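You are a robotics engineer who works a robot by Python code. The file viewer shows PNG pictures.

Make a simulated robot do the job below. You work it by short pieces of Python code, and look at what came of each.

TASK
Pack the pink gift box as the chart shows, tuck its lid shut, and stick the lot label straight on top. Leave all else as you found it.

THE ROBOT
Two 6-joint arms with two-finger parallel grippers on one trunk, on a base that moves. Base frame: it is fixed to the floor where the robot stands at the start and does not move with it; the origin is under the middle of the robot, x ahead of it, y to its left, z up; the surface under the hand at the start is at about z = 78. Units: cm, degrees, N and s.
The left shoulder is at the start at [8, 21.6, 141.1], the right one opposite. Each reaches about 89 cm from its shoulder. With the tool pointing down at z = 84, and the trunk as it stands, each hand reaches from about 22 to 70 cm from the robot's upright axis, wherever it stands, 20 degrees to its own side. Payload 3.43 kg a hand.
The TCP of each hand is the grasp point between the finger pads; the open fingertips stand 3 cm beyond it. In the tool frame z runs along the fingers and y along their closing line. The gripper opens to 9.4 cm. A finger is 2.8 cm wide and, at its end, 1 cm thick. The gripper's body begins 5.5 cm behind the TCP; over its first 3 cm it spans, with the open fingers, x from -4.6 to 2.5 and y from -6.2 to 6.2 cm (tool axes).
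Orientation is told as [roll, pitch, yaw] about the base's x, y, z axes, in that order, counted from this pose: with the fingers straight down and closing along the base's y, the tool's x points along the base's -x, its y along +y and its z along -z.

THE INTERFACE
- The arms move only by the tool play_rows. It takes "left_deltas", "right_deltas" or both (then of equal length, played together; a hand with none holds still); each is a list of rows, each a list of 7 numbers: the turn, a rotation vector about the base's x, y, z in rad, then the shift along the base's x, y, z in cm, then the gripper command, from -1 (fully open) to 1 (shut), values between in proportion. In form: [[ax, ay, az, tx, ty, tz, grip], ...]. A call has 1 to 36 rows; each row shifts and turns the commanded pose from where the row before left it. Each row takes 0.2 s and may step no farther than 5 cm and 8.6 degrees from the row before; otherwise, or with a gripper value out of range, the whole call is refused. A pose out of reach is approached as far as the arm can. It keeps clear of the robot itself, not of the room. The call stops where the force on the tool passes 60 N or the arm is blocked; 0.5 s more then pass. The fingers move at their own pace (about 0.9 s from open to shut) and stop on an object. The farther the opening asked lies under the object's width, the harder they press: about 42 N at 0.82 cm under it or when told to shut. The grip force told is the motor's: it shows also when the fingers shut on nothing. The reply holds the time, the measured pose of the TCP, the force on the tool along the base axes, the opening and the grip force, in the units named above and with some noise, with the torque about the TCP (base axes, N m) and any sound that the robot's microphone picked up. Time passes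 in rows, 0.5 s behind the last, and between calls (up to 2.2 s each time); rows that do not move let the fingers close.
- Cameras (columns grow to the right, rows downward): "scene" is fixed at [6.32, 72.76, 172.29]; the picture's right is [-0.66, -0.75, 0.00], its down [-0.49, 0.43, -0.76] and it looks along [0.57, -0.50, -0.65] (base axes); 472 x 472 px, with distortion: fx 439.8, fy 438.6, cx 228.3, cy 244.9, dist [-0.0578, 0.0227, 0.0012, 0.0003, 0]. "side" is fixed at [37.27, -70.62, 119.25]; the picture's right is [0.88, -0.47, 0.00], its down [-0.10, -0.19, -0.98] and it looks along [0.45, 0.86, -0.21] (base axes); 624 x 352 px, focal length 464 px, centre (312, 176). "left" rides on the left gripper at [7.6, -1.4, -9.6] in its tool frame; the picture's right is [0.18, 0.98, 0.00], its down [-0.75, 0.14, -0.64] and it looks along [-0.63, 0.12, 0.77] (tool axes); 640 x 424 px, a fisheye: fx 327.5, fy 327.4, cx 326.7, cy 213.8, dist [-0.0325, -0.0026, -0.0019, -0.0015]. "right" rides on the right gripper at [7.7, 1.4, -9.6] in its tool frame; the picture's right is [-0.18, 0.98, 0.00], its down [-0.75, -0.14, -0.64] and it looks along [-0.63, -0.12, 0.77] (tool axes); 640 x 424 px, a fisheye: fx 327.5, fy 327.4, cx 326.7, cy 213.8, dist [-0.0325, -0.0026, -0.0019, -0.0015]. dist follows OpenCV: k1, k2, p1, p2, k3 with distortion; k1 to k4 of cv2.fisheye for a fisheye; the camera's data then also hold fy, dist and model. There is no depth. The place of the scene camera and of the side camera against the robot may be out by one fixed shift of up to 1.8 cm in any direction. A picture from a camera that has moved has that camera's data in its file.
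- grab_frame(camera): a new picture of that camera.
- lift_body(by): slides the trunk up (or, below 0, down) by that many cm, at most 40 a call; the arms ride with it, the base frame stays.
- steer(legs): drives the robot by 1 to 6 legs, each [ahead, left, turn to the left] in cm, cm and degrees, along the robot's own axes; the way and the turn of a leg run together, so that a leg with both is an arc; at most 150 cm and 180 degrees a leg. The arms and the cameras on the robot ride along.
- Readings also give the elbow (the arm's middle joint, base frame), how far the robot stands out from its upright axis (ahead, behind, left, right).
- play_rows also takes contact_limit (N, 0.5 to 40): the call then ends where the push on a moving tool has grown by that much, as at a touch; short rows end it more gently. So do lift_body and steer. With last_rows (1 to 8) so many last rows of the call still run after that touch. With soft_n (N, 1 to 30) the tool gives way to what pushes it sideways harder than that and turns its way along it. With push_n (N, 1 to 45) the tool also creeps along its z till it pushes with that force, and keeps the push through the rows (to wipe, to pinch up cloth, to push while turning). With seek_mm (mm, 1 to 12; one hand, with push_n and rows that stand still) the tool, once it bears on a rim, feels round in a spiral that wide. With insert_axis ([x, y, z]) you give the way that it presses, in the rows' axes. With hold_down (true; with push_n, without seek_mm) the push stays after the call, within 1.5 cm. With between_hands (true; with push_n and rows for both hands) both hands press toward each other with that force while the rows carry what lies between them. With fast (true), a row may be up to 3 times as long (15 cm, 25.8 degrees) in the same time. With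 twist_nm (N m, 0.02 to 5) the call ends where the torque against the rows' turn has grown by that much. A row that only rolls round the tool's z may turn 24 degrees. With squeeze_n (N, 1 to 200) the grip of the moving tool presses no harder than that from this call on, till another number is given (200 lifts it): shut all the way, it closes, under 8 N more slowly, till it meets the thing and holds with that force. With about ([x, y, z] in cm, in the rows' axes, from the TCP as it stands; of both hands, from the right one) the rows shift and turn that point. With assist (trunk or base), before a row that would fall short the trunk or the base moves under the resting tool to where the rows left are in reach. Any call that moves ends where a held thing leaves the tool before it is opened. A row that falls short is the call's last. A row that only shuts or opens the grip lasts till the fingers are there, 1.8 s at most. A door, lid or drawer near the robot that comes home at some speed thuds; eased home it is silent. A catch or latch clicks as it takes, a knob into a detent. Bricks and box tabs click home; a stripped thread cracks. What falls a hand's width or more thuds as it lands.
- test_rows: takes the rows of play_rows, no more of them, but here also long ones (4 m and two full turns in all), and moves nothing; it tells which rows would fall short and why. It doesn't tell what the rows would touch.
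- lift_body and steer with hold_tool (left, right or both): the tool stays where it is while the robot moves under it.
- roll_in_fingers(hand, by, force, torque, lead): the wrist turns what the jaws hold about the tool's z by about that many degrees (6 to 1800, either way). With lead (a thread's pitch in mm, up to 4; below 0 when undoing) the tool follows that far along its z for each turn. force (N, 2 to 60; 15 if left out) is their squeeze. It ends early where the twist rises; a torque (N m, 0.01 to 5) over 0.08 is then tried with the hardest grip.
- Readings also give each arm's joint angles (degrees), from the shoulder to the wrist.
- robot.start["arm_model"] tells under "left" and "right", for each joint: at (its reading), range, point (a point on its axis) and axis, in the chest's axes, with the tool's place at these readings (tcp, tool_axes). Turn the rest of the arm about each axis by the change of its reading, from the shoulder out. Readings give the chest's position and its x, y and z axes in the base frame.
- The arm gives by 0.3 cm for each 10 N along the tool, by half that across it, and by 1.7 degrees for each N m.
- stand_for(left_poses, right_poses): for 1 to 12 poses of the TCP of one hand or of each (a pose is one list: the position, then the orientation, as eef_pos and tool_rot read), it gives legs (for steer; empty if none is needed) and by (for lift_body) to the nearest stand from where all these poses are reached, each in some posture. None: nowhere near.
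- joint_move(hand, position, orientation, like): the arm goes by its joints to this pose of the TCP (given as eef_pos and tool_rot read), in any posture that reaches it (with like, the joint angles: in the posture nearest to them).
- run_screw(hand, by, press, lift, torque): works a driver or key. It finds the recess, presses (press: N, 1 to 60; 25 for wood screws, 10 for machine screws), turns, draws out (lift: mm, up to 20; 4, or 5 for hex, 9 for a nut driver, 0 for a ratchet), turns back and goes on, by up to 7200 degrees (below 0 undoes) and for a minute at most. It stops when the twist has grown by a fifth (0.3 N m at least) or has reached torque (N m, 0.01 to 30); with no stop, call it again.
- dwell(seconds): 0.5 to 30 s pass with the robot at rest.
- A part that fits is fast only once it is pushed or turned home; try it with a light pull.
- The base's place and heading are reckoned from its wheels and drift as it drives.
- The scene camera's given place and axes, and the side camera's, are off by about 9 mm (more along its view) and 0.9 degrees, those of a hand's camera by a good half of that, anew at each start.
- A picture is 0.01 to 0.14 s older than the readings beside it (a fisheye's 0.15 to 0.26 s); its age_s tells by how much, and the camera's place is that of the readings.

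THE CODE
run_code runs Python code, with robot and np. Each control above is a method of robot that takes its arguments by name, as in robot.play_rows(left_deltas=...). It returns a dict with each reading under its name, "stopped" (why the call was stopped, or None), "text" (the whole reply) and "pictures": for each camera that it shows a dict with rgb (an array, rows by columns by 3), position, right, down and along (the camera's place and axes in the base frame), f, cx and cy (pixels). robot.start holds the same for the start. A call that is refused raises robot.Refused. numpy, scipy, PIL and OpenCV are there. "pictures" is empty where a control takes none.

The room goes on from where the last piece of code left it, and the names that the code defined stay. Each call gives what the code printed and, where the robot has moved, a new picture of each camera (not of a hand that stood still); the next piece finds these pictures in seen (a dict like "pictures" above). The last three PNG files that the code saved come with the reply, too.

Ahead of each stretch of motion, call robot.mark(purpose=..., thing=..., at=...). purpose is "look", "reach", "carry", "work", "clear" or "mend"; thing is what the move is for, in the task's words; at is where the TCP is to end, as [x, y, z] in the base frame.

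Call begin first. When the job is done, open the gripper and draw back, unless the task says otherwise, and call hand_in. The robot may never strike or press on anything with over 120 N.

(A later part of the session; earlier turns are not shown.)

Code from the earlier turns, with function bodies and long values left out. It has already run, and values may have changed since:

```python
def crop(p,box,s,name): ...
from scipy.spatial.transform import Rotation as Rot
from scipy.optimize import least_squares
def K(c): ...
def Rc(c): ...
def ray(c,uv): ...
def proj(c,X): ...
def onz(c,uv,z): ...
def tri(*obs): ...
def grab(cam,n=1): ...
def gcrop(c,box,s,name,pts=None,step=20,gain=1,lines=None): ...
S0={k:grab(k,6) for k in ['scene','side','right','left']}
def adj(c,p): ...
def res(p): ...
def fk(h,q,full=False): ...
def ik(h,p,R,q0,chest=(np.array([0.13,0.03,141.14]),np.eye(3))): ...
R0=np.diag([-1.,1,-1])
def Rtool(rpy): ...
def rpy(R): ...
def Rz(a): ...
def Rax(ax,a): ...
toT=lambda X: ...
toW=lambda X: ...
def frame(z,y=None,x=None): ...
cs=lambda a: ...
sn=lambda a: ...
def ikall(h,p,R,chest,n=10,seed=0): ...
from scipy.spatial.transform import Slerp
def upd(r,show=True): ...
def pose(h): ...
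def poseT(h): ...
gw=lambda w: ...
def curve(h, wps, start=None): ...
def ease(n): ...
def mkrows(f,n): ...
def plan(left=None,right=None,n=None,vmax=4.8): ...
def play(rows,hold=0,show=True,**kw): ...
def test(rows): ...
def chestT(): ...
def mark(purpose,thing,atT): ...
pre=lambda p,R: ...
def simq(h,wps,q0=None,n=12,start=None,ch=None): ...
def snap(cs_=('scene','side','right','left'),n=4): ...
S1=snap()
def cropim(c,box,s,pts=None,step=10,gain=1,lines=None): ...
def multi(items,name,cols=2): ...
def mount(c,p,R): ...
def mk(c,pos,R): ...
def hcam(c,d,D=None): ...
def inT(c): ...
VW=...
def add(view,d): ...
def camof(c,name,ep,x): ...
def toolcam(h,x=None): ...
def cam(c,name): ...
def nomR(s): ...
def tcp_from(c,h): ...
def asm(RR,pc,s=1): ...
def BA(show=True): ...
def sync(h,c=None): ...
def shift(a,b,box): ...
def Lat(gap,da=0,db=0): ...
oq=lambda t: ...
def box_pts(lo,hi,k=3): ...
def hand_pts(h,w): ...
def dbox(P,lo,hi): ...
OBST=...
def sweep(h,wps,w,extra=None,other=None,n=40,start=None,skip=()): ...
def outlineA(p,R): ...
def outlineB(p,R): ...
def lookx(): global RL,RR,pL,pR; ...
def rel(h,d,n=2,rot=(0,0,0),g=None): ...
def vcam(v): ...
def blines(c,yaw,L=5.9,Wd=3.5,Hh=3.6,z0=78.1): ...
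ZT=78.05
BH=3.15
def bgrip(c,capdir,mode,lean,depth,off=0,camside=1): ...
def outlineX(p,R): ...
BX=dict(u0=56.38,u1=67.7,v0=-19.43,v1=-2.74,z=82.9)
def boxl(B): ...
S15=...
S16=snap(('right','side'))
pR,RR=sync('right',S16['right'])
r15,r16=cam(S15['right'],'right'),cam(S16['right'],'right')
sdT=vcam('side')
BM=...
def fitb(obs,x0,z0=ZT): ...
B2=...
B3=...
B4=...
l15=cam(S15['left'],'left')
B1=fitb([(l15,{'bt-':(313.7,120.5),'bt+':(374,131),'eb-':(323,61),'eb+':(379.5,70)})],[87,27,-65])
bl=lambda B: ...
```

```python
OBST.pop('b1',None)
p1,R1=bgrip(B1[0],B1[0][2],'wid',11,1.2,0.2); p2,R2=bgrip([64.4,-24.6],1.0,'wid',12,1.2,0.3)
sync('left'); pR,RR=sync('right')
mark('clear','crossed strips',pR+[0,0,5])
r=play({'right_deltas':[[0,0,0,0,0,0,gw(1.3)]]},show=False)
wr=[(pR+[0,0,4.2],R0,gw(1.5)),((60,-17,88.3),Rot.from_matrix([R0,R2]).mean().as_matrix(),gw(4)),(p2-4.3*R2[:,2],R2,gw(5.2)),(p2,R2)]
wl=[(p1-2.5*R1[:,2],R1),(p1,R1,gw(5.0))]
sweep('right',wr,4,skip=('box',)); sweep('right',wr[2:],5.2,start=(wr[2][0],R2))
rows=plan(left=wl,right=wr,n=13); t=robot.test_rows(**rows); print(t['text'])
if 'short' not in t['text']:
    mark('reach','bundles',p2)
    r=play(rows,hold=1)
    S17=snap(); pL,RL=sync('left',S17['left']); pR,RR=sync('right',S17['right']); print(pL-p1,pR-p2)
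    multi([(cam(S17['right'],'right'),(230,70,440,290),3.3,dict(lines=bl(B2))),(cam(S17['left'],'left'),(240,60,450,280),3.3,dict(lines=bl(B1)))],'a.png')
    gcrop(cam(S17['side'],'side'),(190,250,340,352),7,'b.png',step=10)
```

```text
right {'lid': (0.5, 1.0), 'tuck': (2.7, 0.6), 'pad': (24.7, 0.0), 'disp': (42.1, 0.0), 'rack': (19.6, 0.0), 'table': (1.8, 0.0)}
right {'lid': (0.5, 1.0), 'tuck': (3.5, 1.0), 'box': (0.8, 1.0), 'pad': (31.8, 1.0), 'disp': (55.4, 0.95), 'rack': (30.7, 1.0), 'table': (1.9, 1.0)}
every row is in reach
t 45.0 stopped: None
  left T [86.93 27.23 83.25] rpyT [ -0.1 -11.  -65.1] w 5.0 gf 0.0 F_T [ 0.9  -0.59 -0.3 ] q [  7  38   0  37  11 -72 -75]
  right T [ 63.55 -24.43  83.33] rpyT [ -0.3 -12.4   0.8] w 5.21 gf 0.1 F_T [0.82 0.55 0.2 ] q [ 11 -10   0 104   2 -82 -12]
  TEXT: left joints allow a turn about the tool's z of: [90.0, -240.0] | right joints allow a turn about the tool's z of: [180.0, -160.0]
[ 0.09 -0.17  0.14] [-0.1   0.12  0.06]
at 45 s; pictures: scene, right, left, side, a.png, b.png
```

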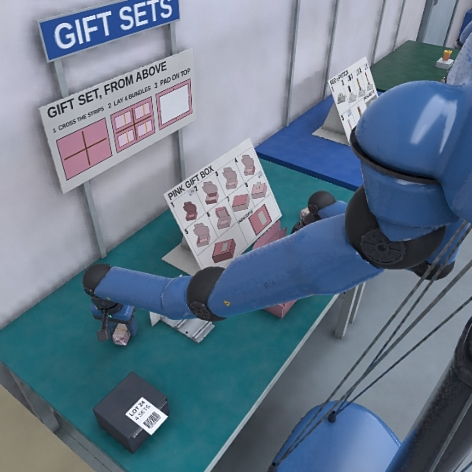

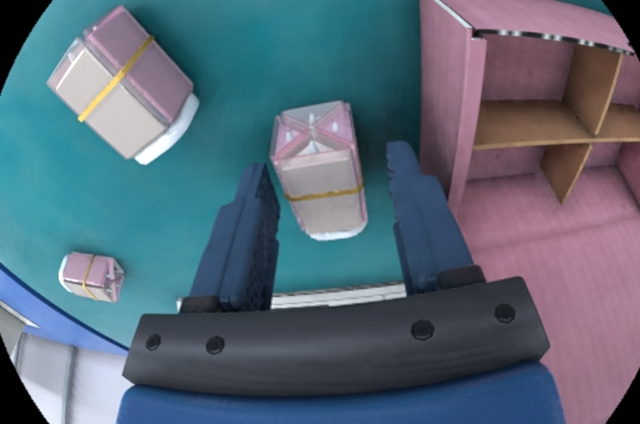

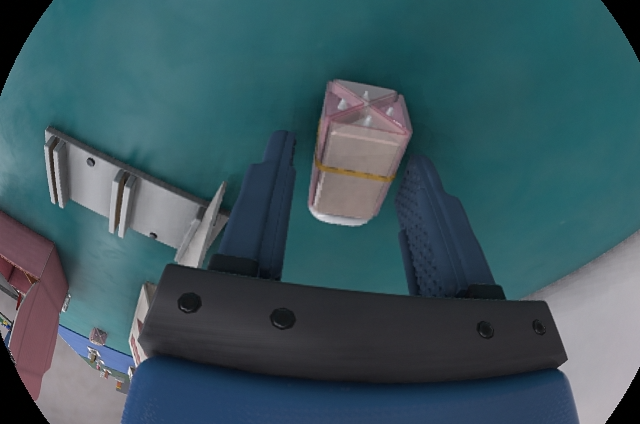

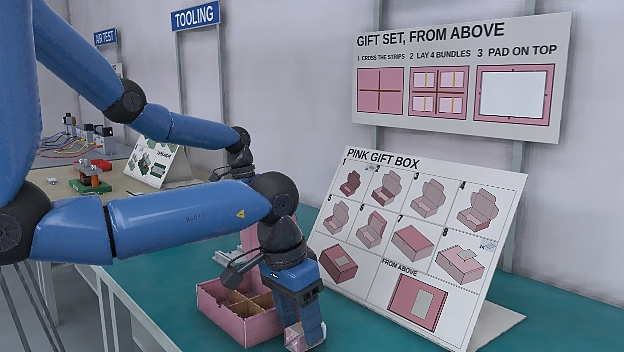

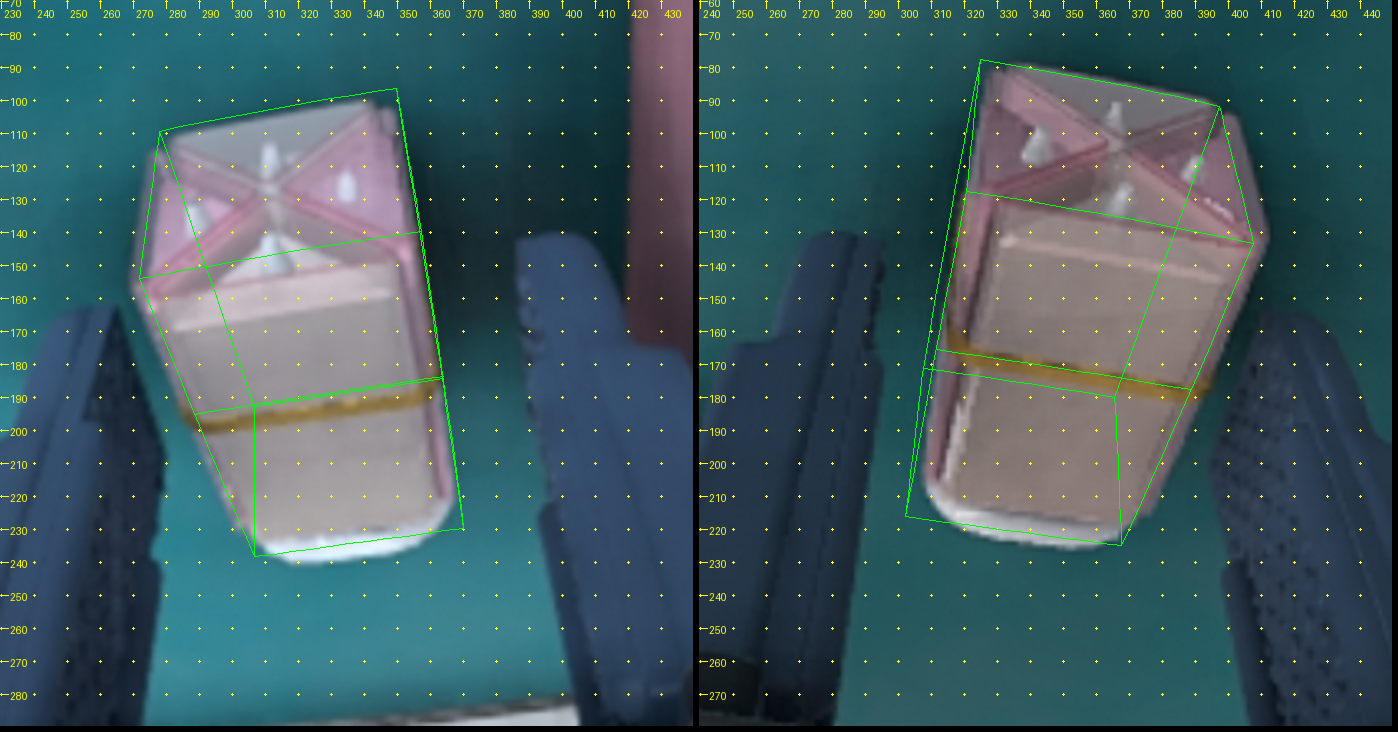

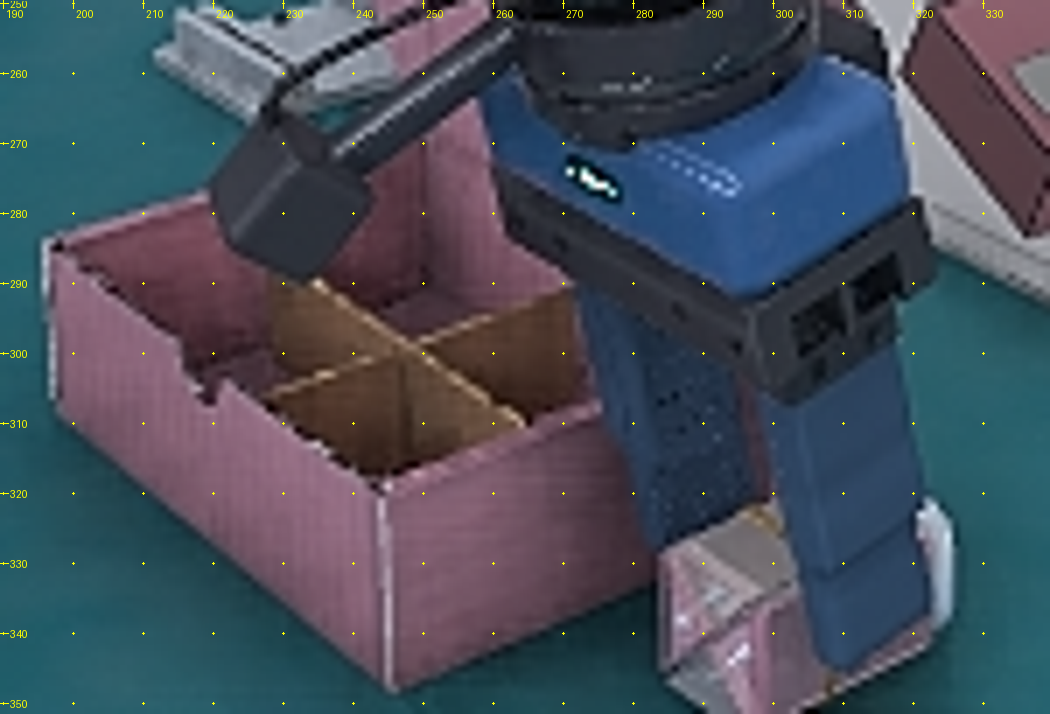

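```python
r=play({'left_deltas':[[0,0,0,0,0,0,1]],'right_deltas':[[0,0,0,0,0,0,1]]},squeeze_n=15)
S18=snap(); pL,RL=sync('left',S18['left']); pR,RR=sync('right',S18['right'])
print(shift(S0['side'],S18['side'],(190,275,255,350)))
rr=cam(S18['right'],'right')
XC=np.array([62.05,-11.27]);XZ=81.55
def xl(c=XC): return [[(c[0],c[1]-7.03,XZ),(c[0],c[1]+7.03,XZ)],[(c[0]-4.97,c[1],XZ),(c[0]+4.97,c[1],XZ)]]
gcrop(rr,(400,0,640,260),4.5,'a.png',lines=boxl(BX)+xl(),step=10)
multi([(rr,(230,70,440,290),3.3,dict(lines=bl(B2))),(cam(S18['left'],'left'),(240,60,450,280),3.3,dict(lines=bl(B1)))],'b.png')
```

```text
t 47.3 stopped: None
  left T [86.89 27.18 83.22] rpyT [ -0.2 -11.  -65.1] w 3.44 gf 12.3 F_T [-0.35  0.79  0.  ] q [  7  38   0  37  11 -72 -74]
  right T [ 63.53 -24.4   83.27] rpyT [ -0.2 -12.3   0.8] w 3.46 gf 12.5 F_T [-0.2  -0.47  0.1 ] q [ 11 -10   0 104   2 -82 -12]
  TEXT: left joints allow a turn about the tool's z of: [90.0, -240.0] | right joints allow a turn about the tool's z of: [180.0, -160.0]
((-0.002432006163552103, 0.5641931004626954), 0.6966912785282842)
at 47 s; pictures: scene, right, left, side, a.png, b.png
```

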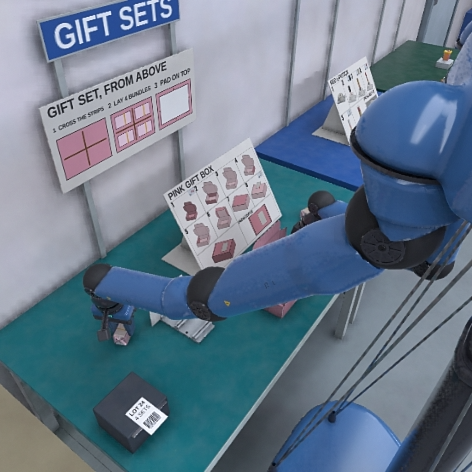

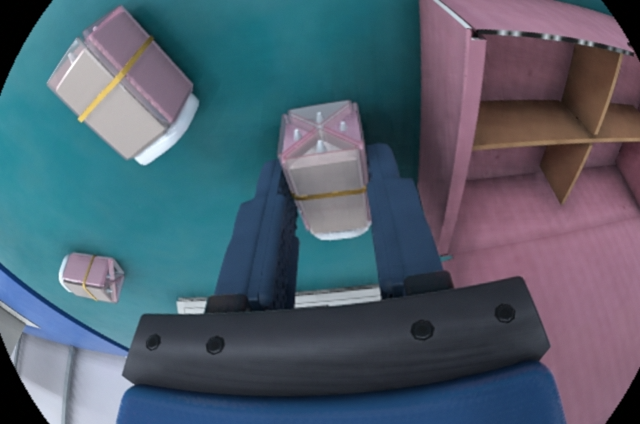

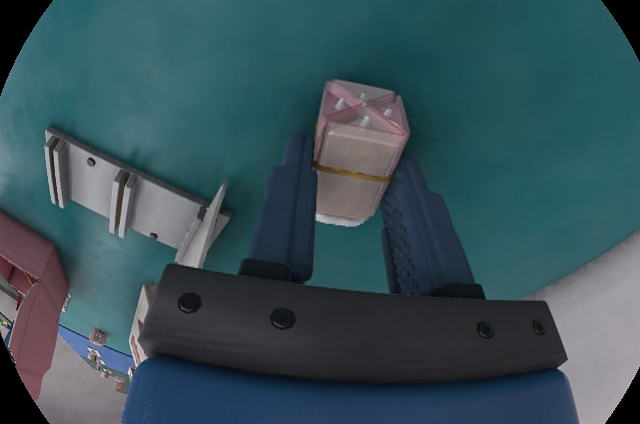

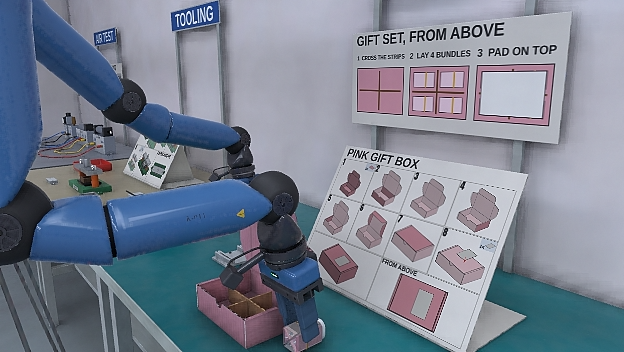

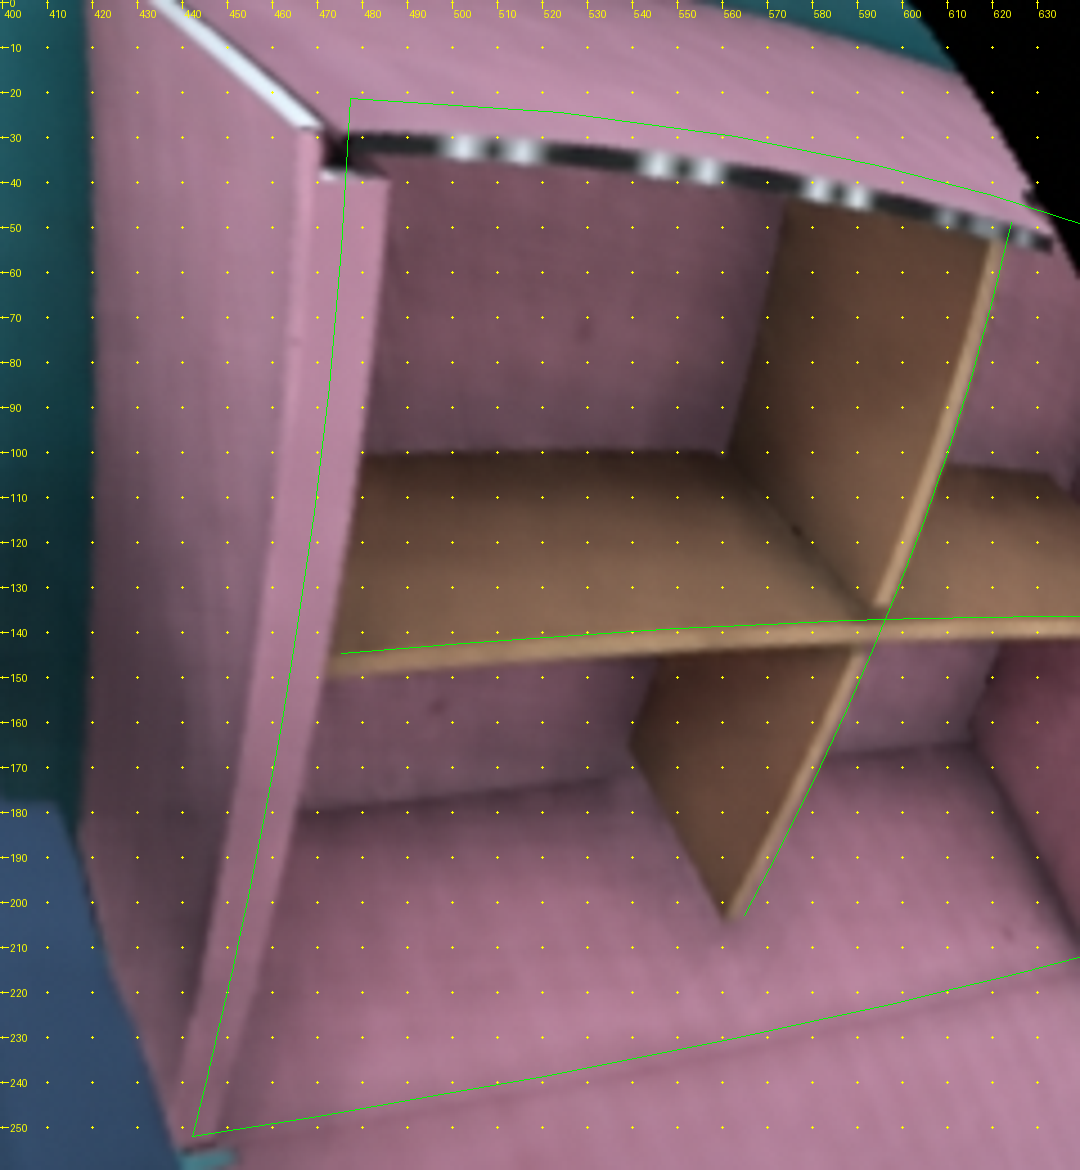

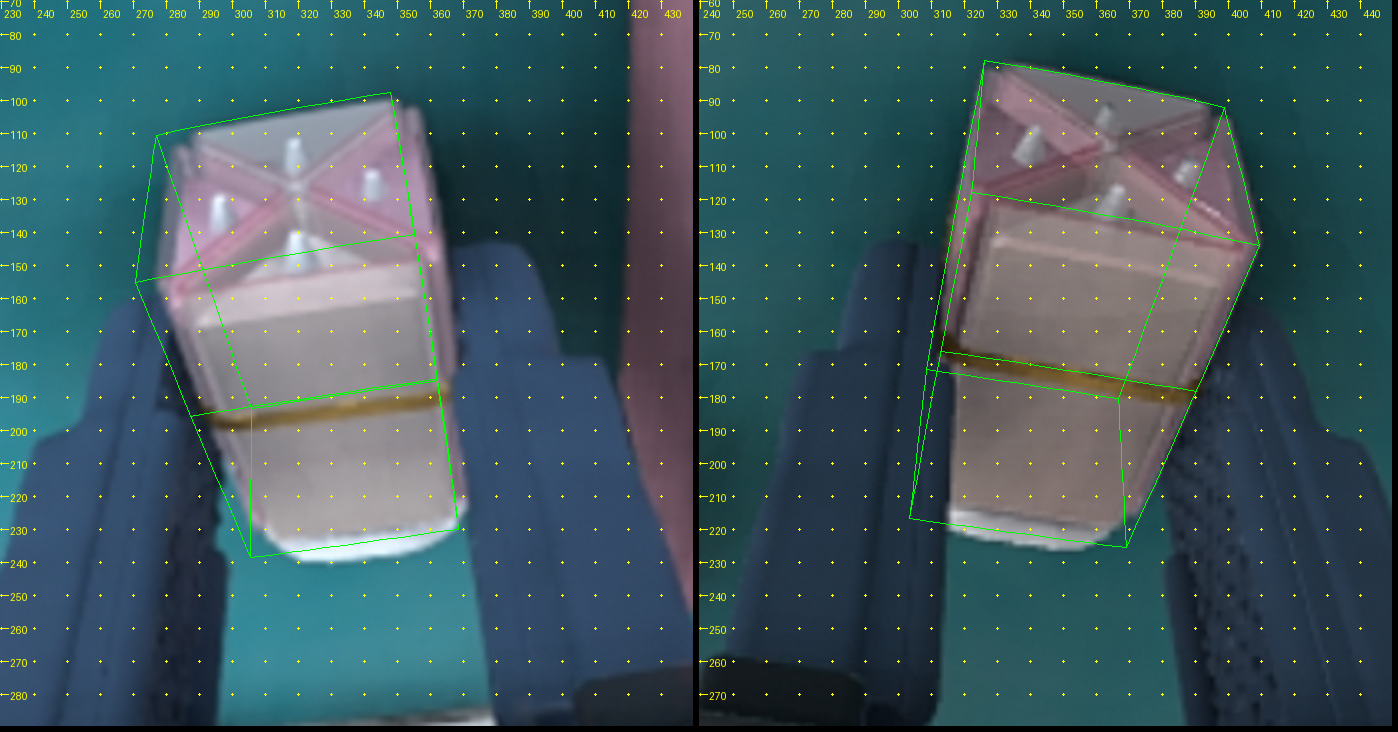

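```python
VW['r15']=(S15['right'],'right',1); VW['r16']=(S16['right'],'right',1); VW['r18']=(S18['right'],'right',1); VW['l15']=(S15['left'],'left',1); VW['l18']=(S18['left'],'left',1)
add('r15',dict(FLt=(481,91),FLb=(450,67.5),FRt=(166.5,145),FRb=(196,111.5),BLt=(465,250.5),BRt=(236,279)))
add('r16',dict(FLt=(541.5,131),FLb=(490,88.5),FRt=(121.5,197.5),FRb=(165,142.5)))
add('r18',dict(FRt=(466,27.5),BRt=(437,254)))
add('l15',dict(bolt1=(127,131),bolt2=(176,198))); add('l18',dict(bolt1=(91,161.5),bolt2=(153,235.5)))
W=BA()
rr=cam(S18['right'],'right'); print(onz(rr,[(593,138.5),(561,204),(473,147.5)],XZ),onz(rr,[(486,39),(447.5,252),(480,34)],82.85))
```

```text
scene [ 0.73 -1.02 -0.49] [ 0.04 -0.54 -0.86]
side [ 0.86 -0.23  0.25] [0.42 0.   0.02]
right [-0.16 -0.27 -0.16] [-0.38 -0.21  0.2 ]
left [-0.83 -0.21  0.01] [ 0.84  0.56 -0.26]
drift,zt,xt,zf,dy [ 0.35  0.08  0.18 78.14  1.33  2.86  0.06] rms 0.9967853000731881
scene 0.21; side 0.3; right 0.97; left 0.31; r1 0.83; l1 0.54; r2 0.48; l2 0.16; r3 0.44; l6 0.42; r6 0.41; r15 0.64; r16 0.84; r18 0.26; l15 0.65; l18 1.18; 
FLt [56.44 -2.77 82.91]; FLb [56.39 -2.8  78.15]; FRt [ 56.52 -19.72  82.91]; FRb [ 56.46 -19.62  78.13]; BLt [67.93 -2.79 82.92]; BRt [ 67.92 -19.62  82.93]; sTL [71.03 18.69 81.81]; sTR [71.01  8.72 81.85]; sBL [70.98 18.67 78.55]; sBR [70.83  8.7  78.86]; lTL [77.02 20.79 81.79]; lTR [77.23  6.44 81.67]; lBL [77.01 20.76 78.47]; pTL [83.   20.34 87.6 ]; pTR [82.9   7.06 87.73]; pBL [82.97 20.38 78.52]; LabFL [66.63 44.67 85.61]; LabFR [66.61 39.55 85.53]; LabNR [58.99 39.61 85.46]; LabNL [59.03 44.64 85.47]; dT [62.47 36.21 85.19]; dBR [62.41 36.17 78.13]; dBL [62.58 47.96 78.17]; chart [80.69 -1.31 78.12]; BLb [67.72 -2.64 78.14]; wingL [67.66  0.3  92.18]; wingR [ 67.58 -22.78  92.13]; lidTL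 [67.63 -3.97 93.88]; lidTR [ 67.72 -18.49  94.  ]; pBR [82.94  7.02 78.6 ]; bolt1 [74.05 16.45 78.65]; rFL [69.51 17.02 78.11]; sS [71.03 13.63 81.72]; lS [77.04 13.6  81.63]; bolt2 [80.   11.02 78.81]; iBR [ 67.47 -18.93  78.44]; ridge1 [70.47 17.22 80.08]; ridge2 [76.72 17.1  79.63]
[[-0.1, -0.3], [-0.4, 0.2], [-0.2, 0.2], [0.6, -0.1], [-0.3, -0.2], [-1.7, 0.8], [0.3, -0.2], [0.9, -1.1], [0.2, 0.7], [0.4, -0.6], [-1.1, -0.3], [-0.3, 0.0], [-0.2, -0.4], [-0.2, 0.8], [-0.4, -0.6], [0.0, 0.4]] [[1.0, -0.5], [2.1, 0.5], [0.1, 0.5]]
[[ 62.13 -11.37  81.55]
 [ 67.13 -11.43  81.55]
 [ 62.22 -18.32  81.55]] [[ 56.91 -19.05  82.85]
 [ 68.01 -19.04  82.85]
 [ 56.76 -19.25  82.85]]
at 47 s; pictures: none, as the robot has not moved
```

```python
OBST.update(lid=((67.6,-22.8,83),(68,.4,93.9)),tuck=((67.6,-18.5,93.9),(68,-3.9,98.2)),box=((56.45,-19.7,78),(67.95,-2.75,82.9)))
BX=dict(u0=56.45,u1=67.92,v0=-19.67,v1=-2.78,z=82.9)
def held(p,R,c,capdir):
    o=R.T@(np.r_[c[:2],ZT+.05]-p); o[1]=0; return o,R.T@Rz(capdir)
def placepose(Hd,cell,zb):
    o,Rb=Hd; R=Rz(90)@Rb.T; return np.r_[cell,zb]-R@o,R
def bpts(Hd): return Hd[0]+box_pts((-3,-1.75,0),(3,1.75,3.5),4)@Hd[1].T
pL,RL=sync('left'); pR,RR=sync('right')
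H2=held(pR,RR,(64.55,-24.5),0.8); H1=held(pL,RL,(87.13,26.66),-65.1)
pp2,RP2=placepose(H2,(59.9,-15.1),79.65); pp1,RP1=placepose(H1,(59.9,-7.45),79.65); print(pp2,pp1)
wr=[(pR+[-.4,-.2,3],RR),((61.3,-23,88.8),Rz(25)@RR),((59.9,-18,89.3),Rz(72)@RR),(pp2+[0,0,3.6],RP2)]
wl=[(pL+[-.5,.2,4],RL),((79,26,90.5),Rz(40)@RL),((69,19,90.5),Rz(100)@RL),((61.5,9,90),RP1)]
sweep('right',wr,3.5,bpts(H2)); sweep('left',wl,3.5,bpts(H1),other=pp2+hand_pts('right',4)@RP2.T)
rows=plan(left=wl,right=wr); t=robot.test_rows(**rows); print(t['text'],len(rows['left_deltas']))
if 'short' not in t['text']:
    mark('carry','bundles',pp2)
    r=play(rows,hold=1)
    S19=snap(); pL,RL=sync('left',S19['left']); pR,RR=sync('right',S19['right']); print(pR-pp2)
    XC=np.array([62.15,-11.35])
    gcrop(cam(S19['right'],'right'),(140,40,540,320),3.2,'a.png',lines=boxl(BX)+xl(XC))
    gcrop(cam(S19['left'],'left'),(140,0,540,280),3.2,'b.png',lines=boxl(BX)+xl(XC))
```

```text
[ 59.87 -16.27  84.83] [59.88 -7.95 84.8 ]
right {'lid': (0.3, 0.03), 'tuck': (2.2, 0.9), 'box': (0.3, 1.0), 'pad': (28.5, 1.0), 'disp': (48.2, 1.0), 'rack': (23.7, 1.0), 'table': (0.0, 0.0)}
left {'lid': (3.6, 1.0), 'tuck': (2.1, 1.0), 'box': (9.5, 1.0), 'pad': (2.6, 0.23), 'disp': (7.1, 0.0), 'rack': (5.3, 0.8), 'table': (0.0, 0.0), 'other': (10.3, 1.0)}
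every row is in reach 23
t 52.3 stopped: None
  left T [61.27  9.15 89.66] rpyT [ -0.3 -11.   90.1] w 3.44 gf 12.8 F_T [-0.14 -0.69  0.2 ] q [ -32    2    0  104  -10 -111  119]
  right T [ 60.19 -16.52  88.24] rpyT [ -0.1 -11.9  90. ] w 3.46 gf 12.1 F_T [-1.2  -0.37 -0.1 ] q [   4   -9    0  112   12 -104  -91]
  TEXT: left joints allow a turn about the tool's z of: [290.0, -50.0] | right joints allow a turn about the tool's z of: [260.0, -80.0]
[ 0.09 -0.31  3.48]
at 52 s; pictures: scene, right, left, side, a.png, b.png
```

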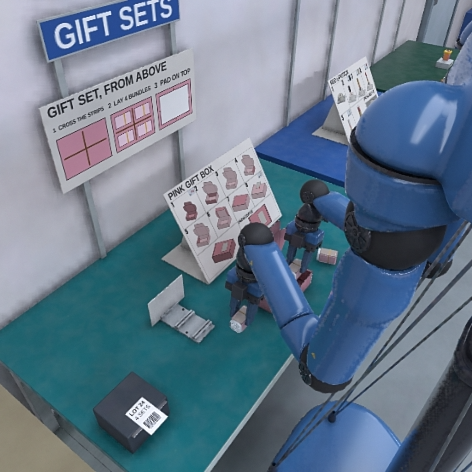

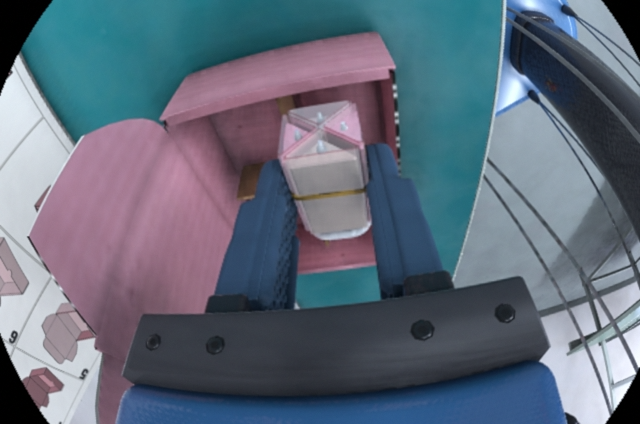

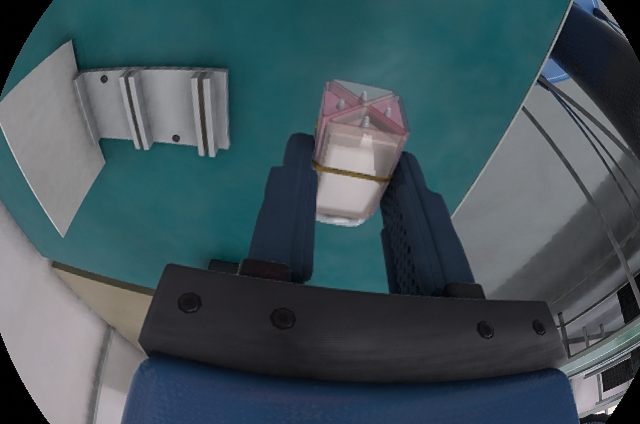

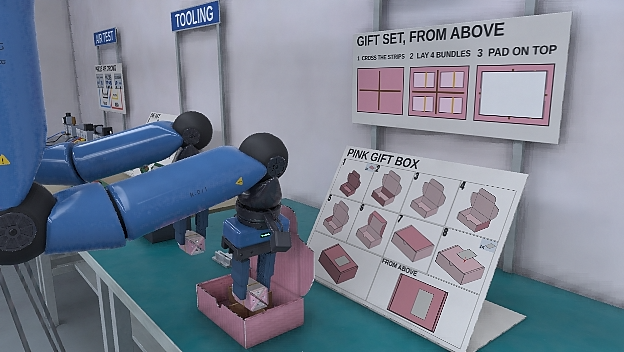

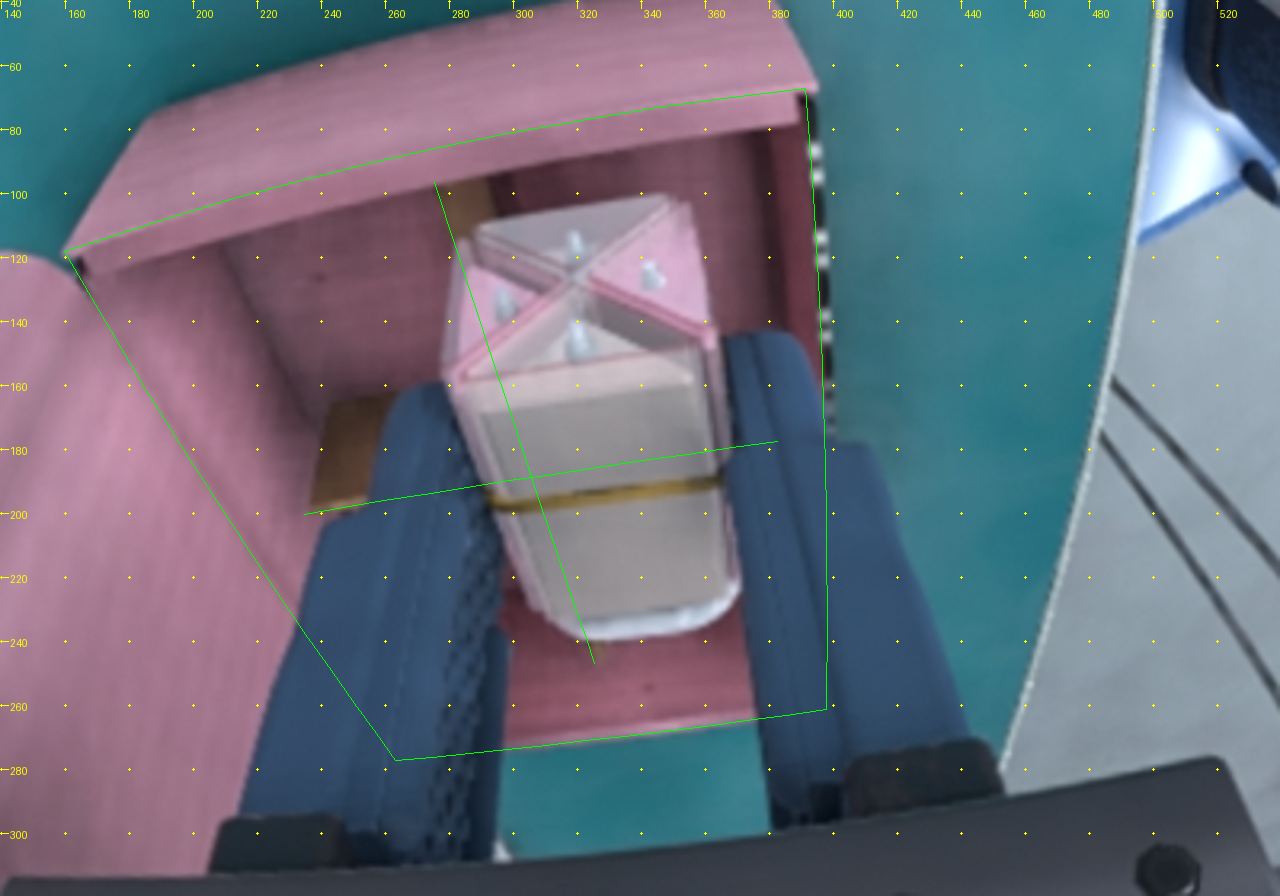

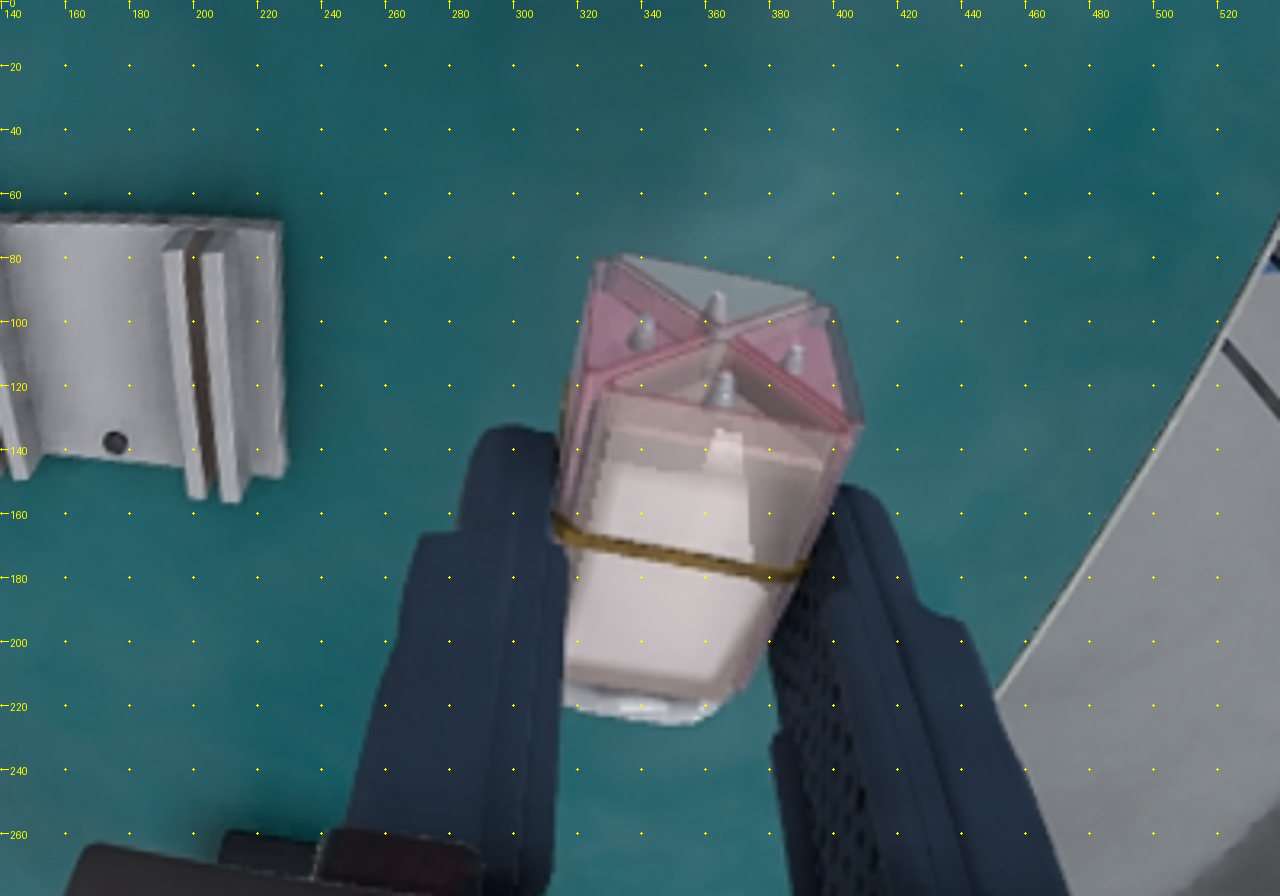

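```python
mark('carry','bundles',pp2)
r=play(plan(right=[(pp2+[-.05,0,2.5],RP2),(pp2+[-.05,0,0],RP2)],n=6),contact_limit=3)
pR,RR=sync('right'); print(pR-pp2)
if not r['stopped'] and np.abs(pR-pp2).max()<.35:
    mark('clear','bundles',pp2+[0,0,4])
    r=play({'right_deltas':[[0,0,0,0,0,0,gw(4.05)]]})
S20=snap(('right','side'))
gcrop(cam(S20['right'],'right'),(140,40,540,320),3.2,'a.png',lines=boxl(BX)+xl(XC))
```

```text
t 54.2 stopped: None
  left T [61.29  9.15 89.65] rpyT [ -0.2 -11.   90. ] w 3.44 gf 12.2 F_T [ 0.31 -0.47  0.  ] q [ -32    2    0  104  -10 -111  119]
  right T [ 60.08 -16.05  84.66] rpyT [ -0.4 -12.2  90.1] w 3.46 gf 12.7 F_T [-0.06 -0.29  0.5 ] q [  3  -9   0 106  12 -97 -92]
  TEXT: right joints allow a turn about the tool's z of: [260.0, -80.0]
[ 0.15  0.15 -0.2 ]
t 54.9 stopped: None
  left T [61.29  9.15 89.65] rpyT [ -0.2 -11.   90. ] w 3.44 gf 12.8 F_T [-0.73 -0.06  0.  ] q [ -32    2    0  104  -10 -111  119]
  right T [ 60.06 -16.01  84.64] rpyT [ -0.1 -12.6  90. ] w 4.04 gf 0.1 F_T [ 0.39 -0.59  0.  ] q [  4  -9   0 106  13 -97 -92]
  TEXT: right joints allow a turn about the tool's z of: [260.0, -80.0]
at 55 s; pictures: scene, right, side, a.png
```

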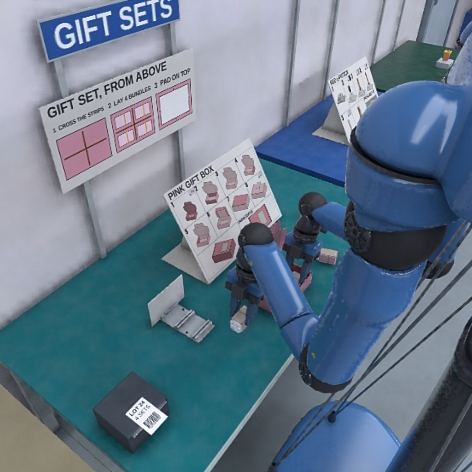

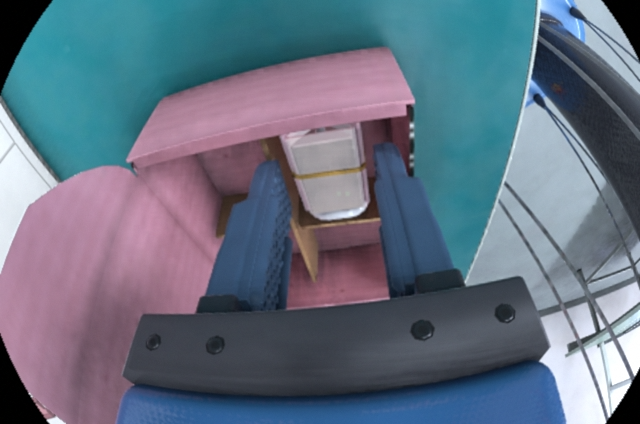

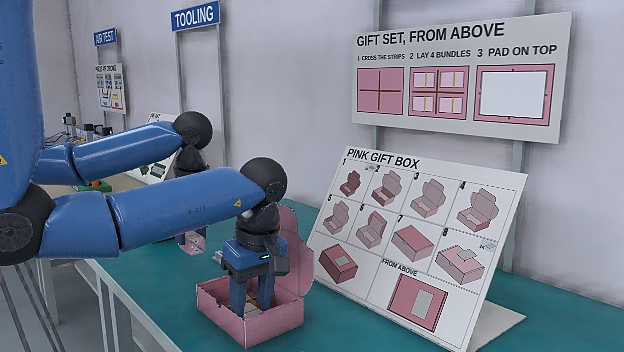

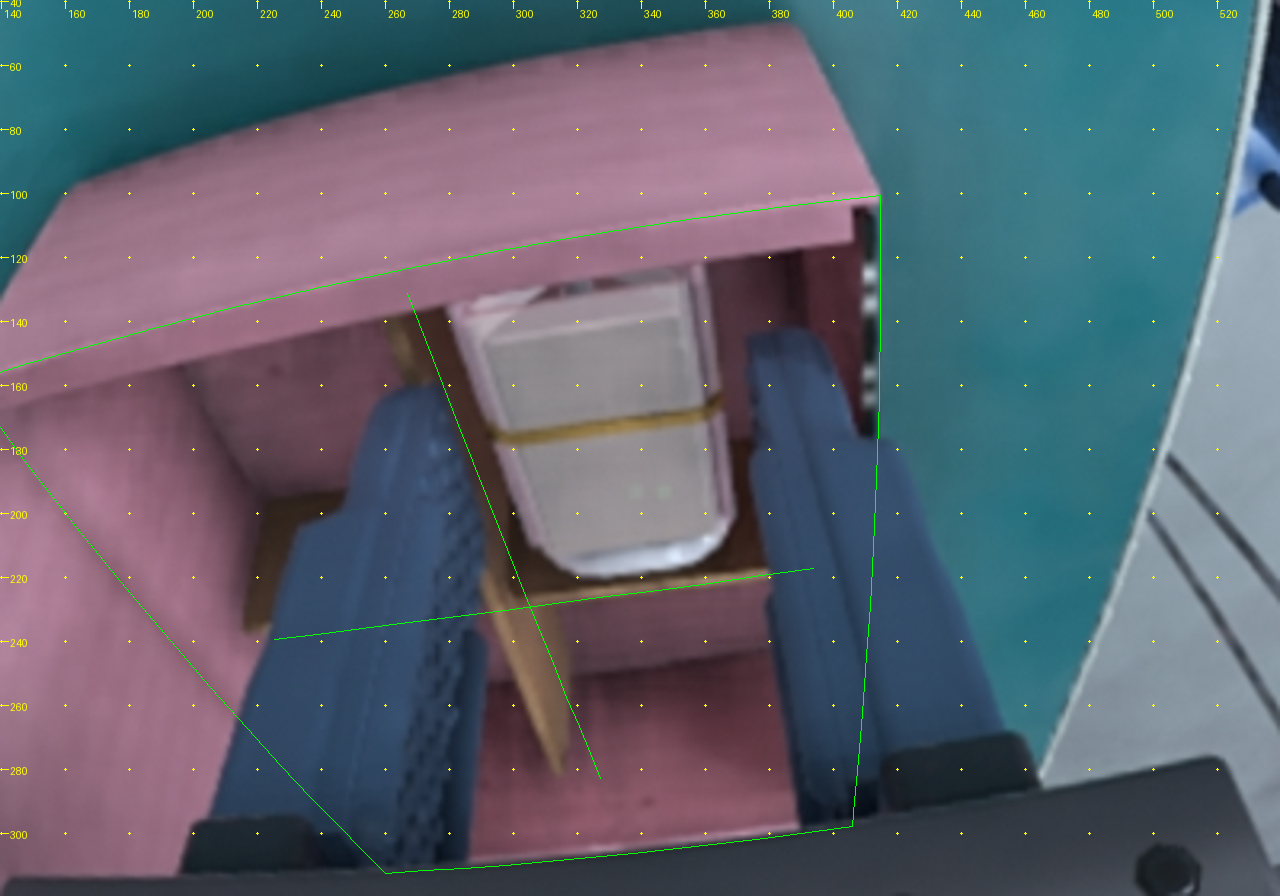

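```python
BH=3.45
r18=vcam('r18')
pR,RR=sync('right')
p3,R3=bgrip(B3[0],B3[0][2],'len',16,1.5,0.0)
f=Slerp([0,1],Rot.from_matrix([RR,R3]))
wr=[(pR+[-.1,-.1,3.2],RR),((58,-22,89.5),Rz(-50)@RR,gw(6)),((56.5,-29,89),Rz(45)@R3,gw(7.6)),(p3-3.3*R3[:,2],R3,gw(7.8))]
sweep('right',wr,6,skip=('box',),other=pL+hand_pts('left',3.5)@RL.T)
rows=plan(right=wr); t=robot.test_rows(**rows); print(t['text'],len(rows['right_deltas']))
if 'short' not in t['text']:
    mark('reach','bundles',p3)
    r=play(rows,hold=1)
    S21=snap(('right','side','scene')); pR,RR=sync('right',S21['right']); print(pR-p3)
    multi([(cam(S21['right'],'right'),(220,60,440,230),4.5,dict(lines=blines(B3[0],B3[0][2],5.9,3.45,BH,ZT)))],'a.png',1)
    gcrop(cam(S21['side'],'side'),(190,250,340,352),7,'b.png',step=10)
```

```text
right {'lid': (2.2, 0.0), 'tuck': (2.2, 0.0), 'pad': (28.0, 0.0), 'disp': (49.4, 0.0), 'rack': (24.8, 0.0), 'table': (3.3, 0.0), 'other': (9.7, 0.03)}
every row is in reach 23
t 60.3 stopped: None
  left T [61.29  9.15 89.65] rpyT [ -0.2 -11.   90. ] w 3.44 gf 12.8 F_T [0.77 0.25 0.  ] q [ -32    2    0  104  -10 -111  119]
  right T [ 56.68 -30.39  86.55] rpyT [ -0.2 -16.1 -71.7] w 7.83 gf 0.2 F_T [-0.39  0.08  0.3 ] q [ 15 -16   0 114 -14 -90  56]
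  TEXT: right joints allow a turn about the tool's z of: [110.0, -220.0]
[-0.39  0.8   3.26]
at 60 s; pictures: scene, right, side, a.png, b.png
```

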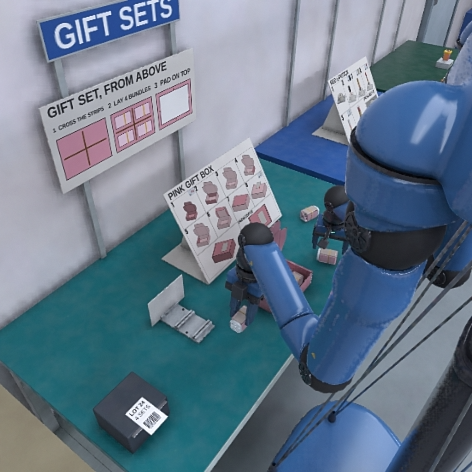

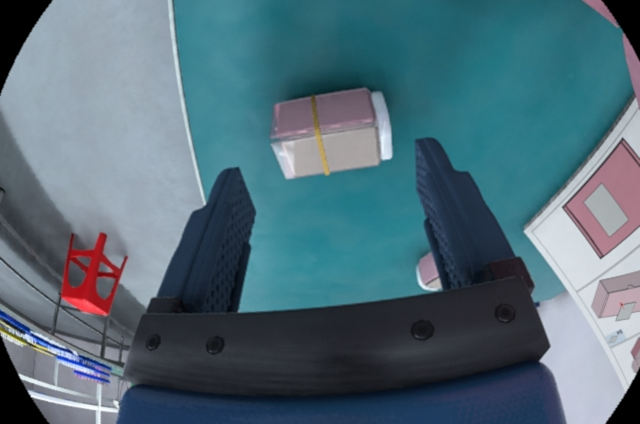

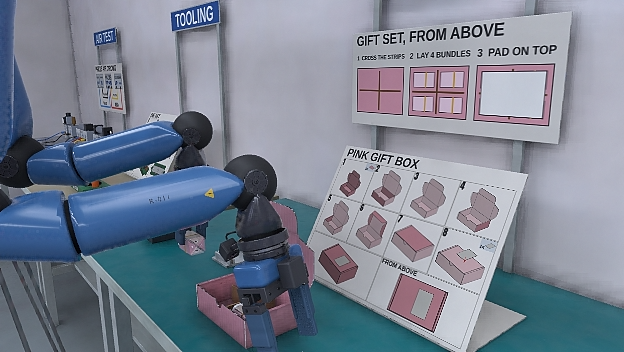

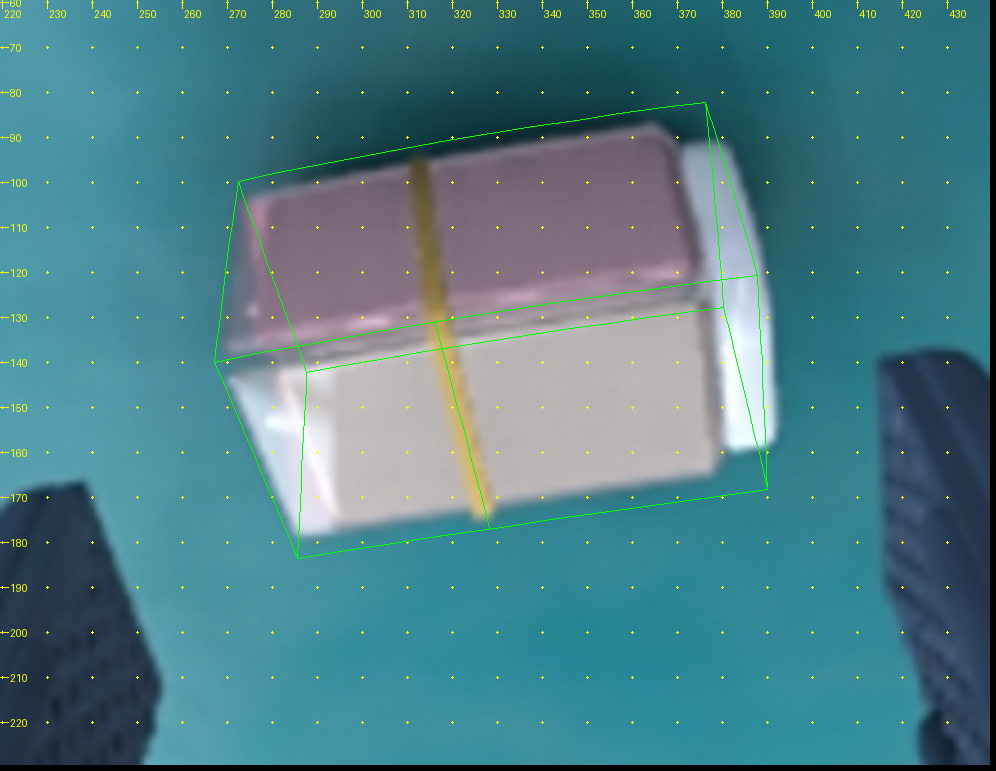

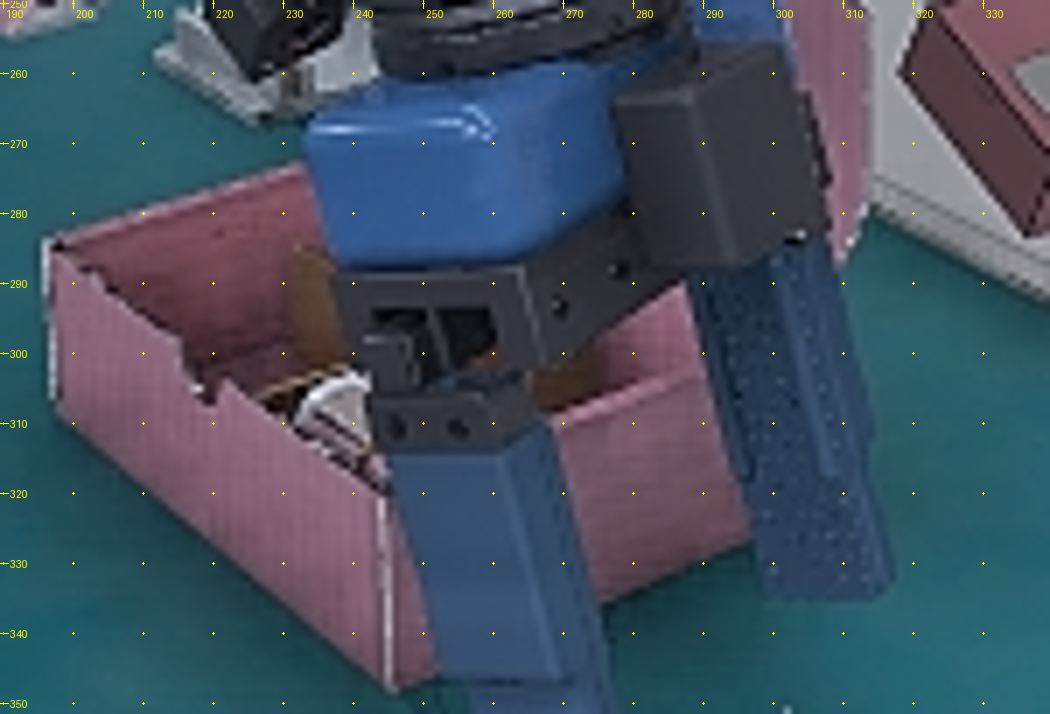

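```python
BH=3.25
p3,R3=bgrip([57.32,-31.9],18.2,'len',16,1.45,0.0)
mark('reach','bundles',p3)
r=play(plan(right=[(p3,R3)],n=3),hold=1,show=False)
r=play({'right_deltas':[[0,0,0,0,0,0,1]]},squeeze_n=15)
S22=snap(('right',)); pR,RR=sync('right',S22['right']); print(pR-p3)
multi([(cam(S22['right'],'right'),(220,80,440,250),4.5,dict(lines=blines([57.32,-31.9],18.2,6.0,3.45,BH,ZT)))],'a.png',1)
```

```text
t 63.4 stopped: None
  left T [61.28  9.15 89.65] rpyT [ -0.2 -11.   90. ] w 3.44 gf 13.0 F_T [-0.37 -0.33  0.1 ] q [ -32    2    0  104  -10 -111  119]
  right T [ 57.21 -31.12  83.1 ] rpyT [ -0.2 -16.1 -71.6] w 5.93 gf 12.2 F_T [-0.29  0.57  1.1 ] q [ 16 -15   0 107 -13 -84  56]
  TEXT: right joints allow a turn about the tool's z of: [110.0, -220.0]
[0.04 0.15 0.06]
at 63 s; pictures: scene, right, side, a.png
```

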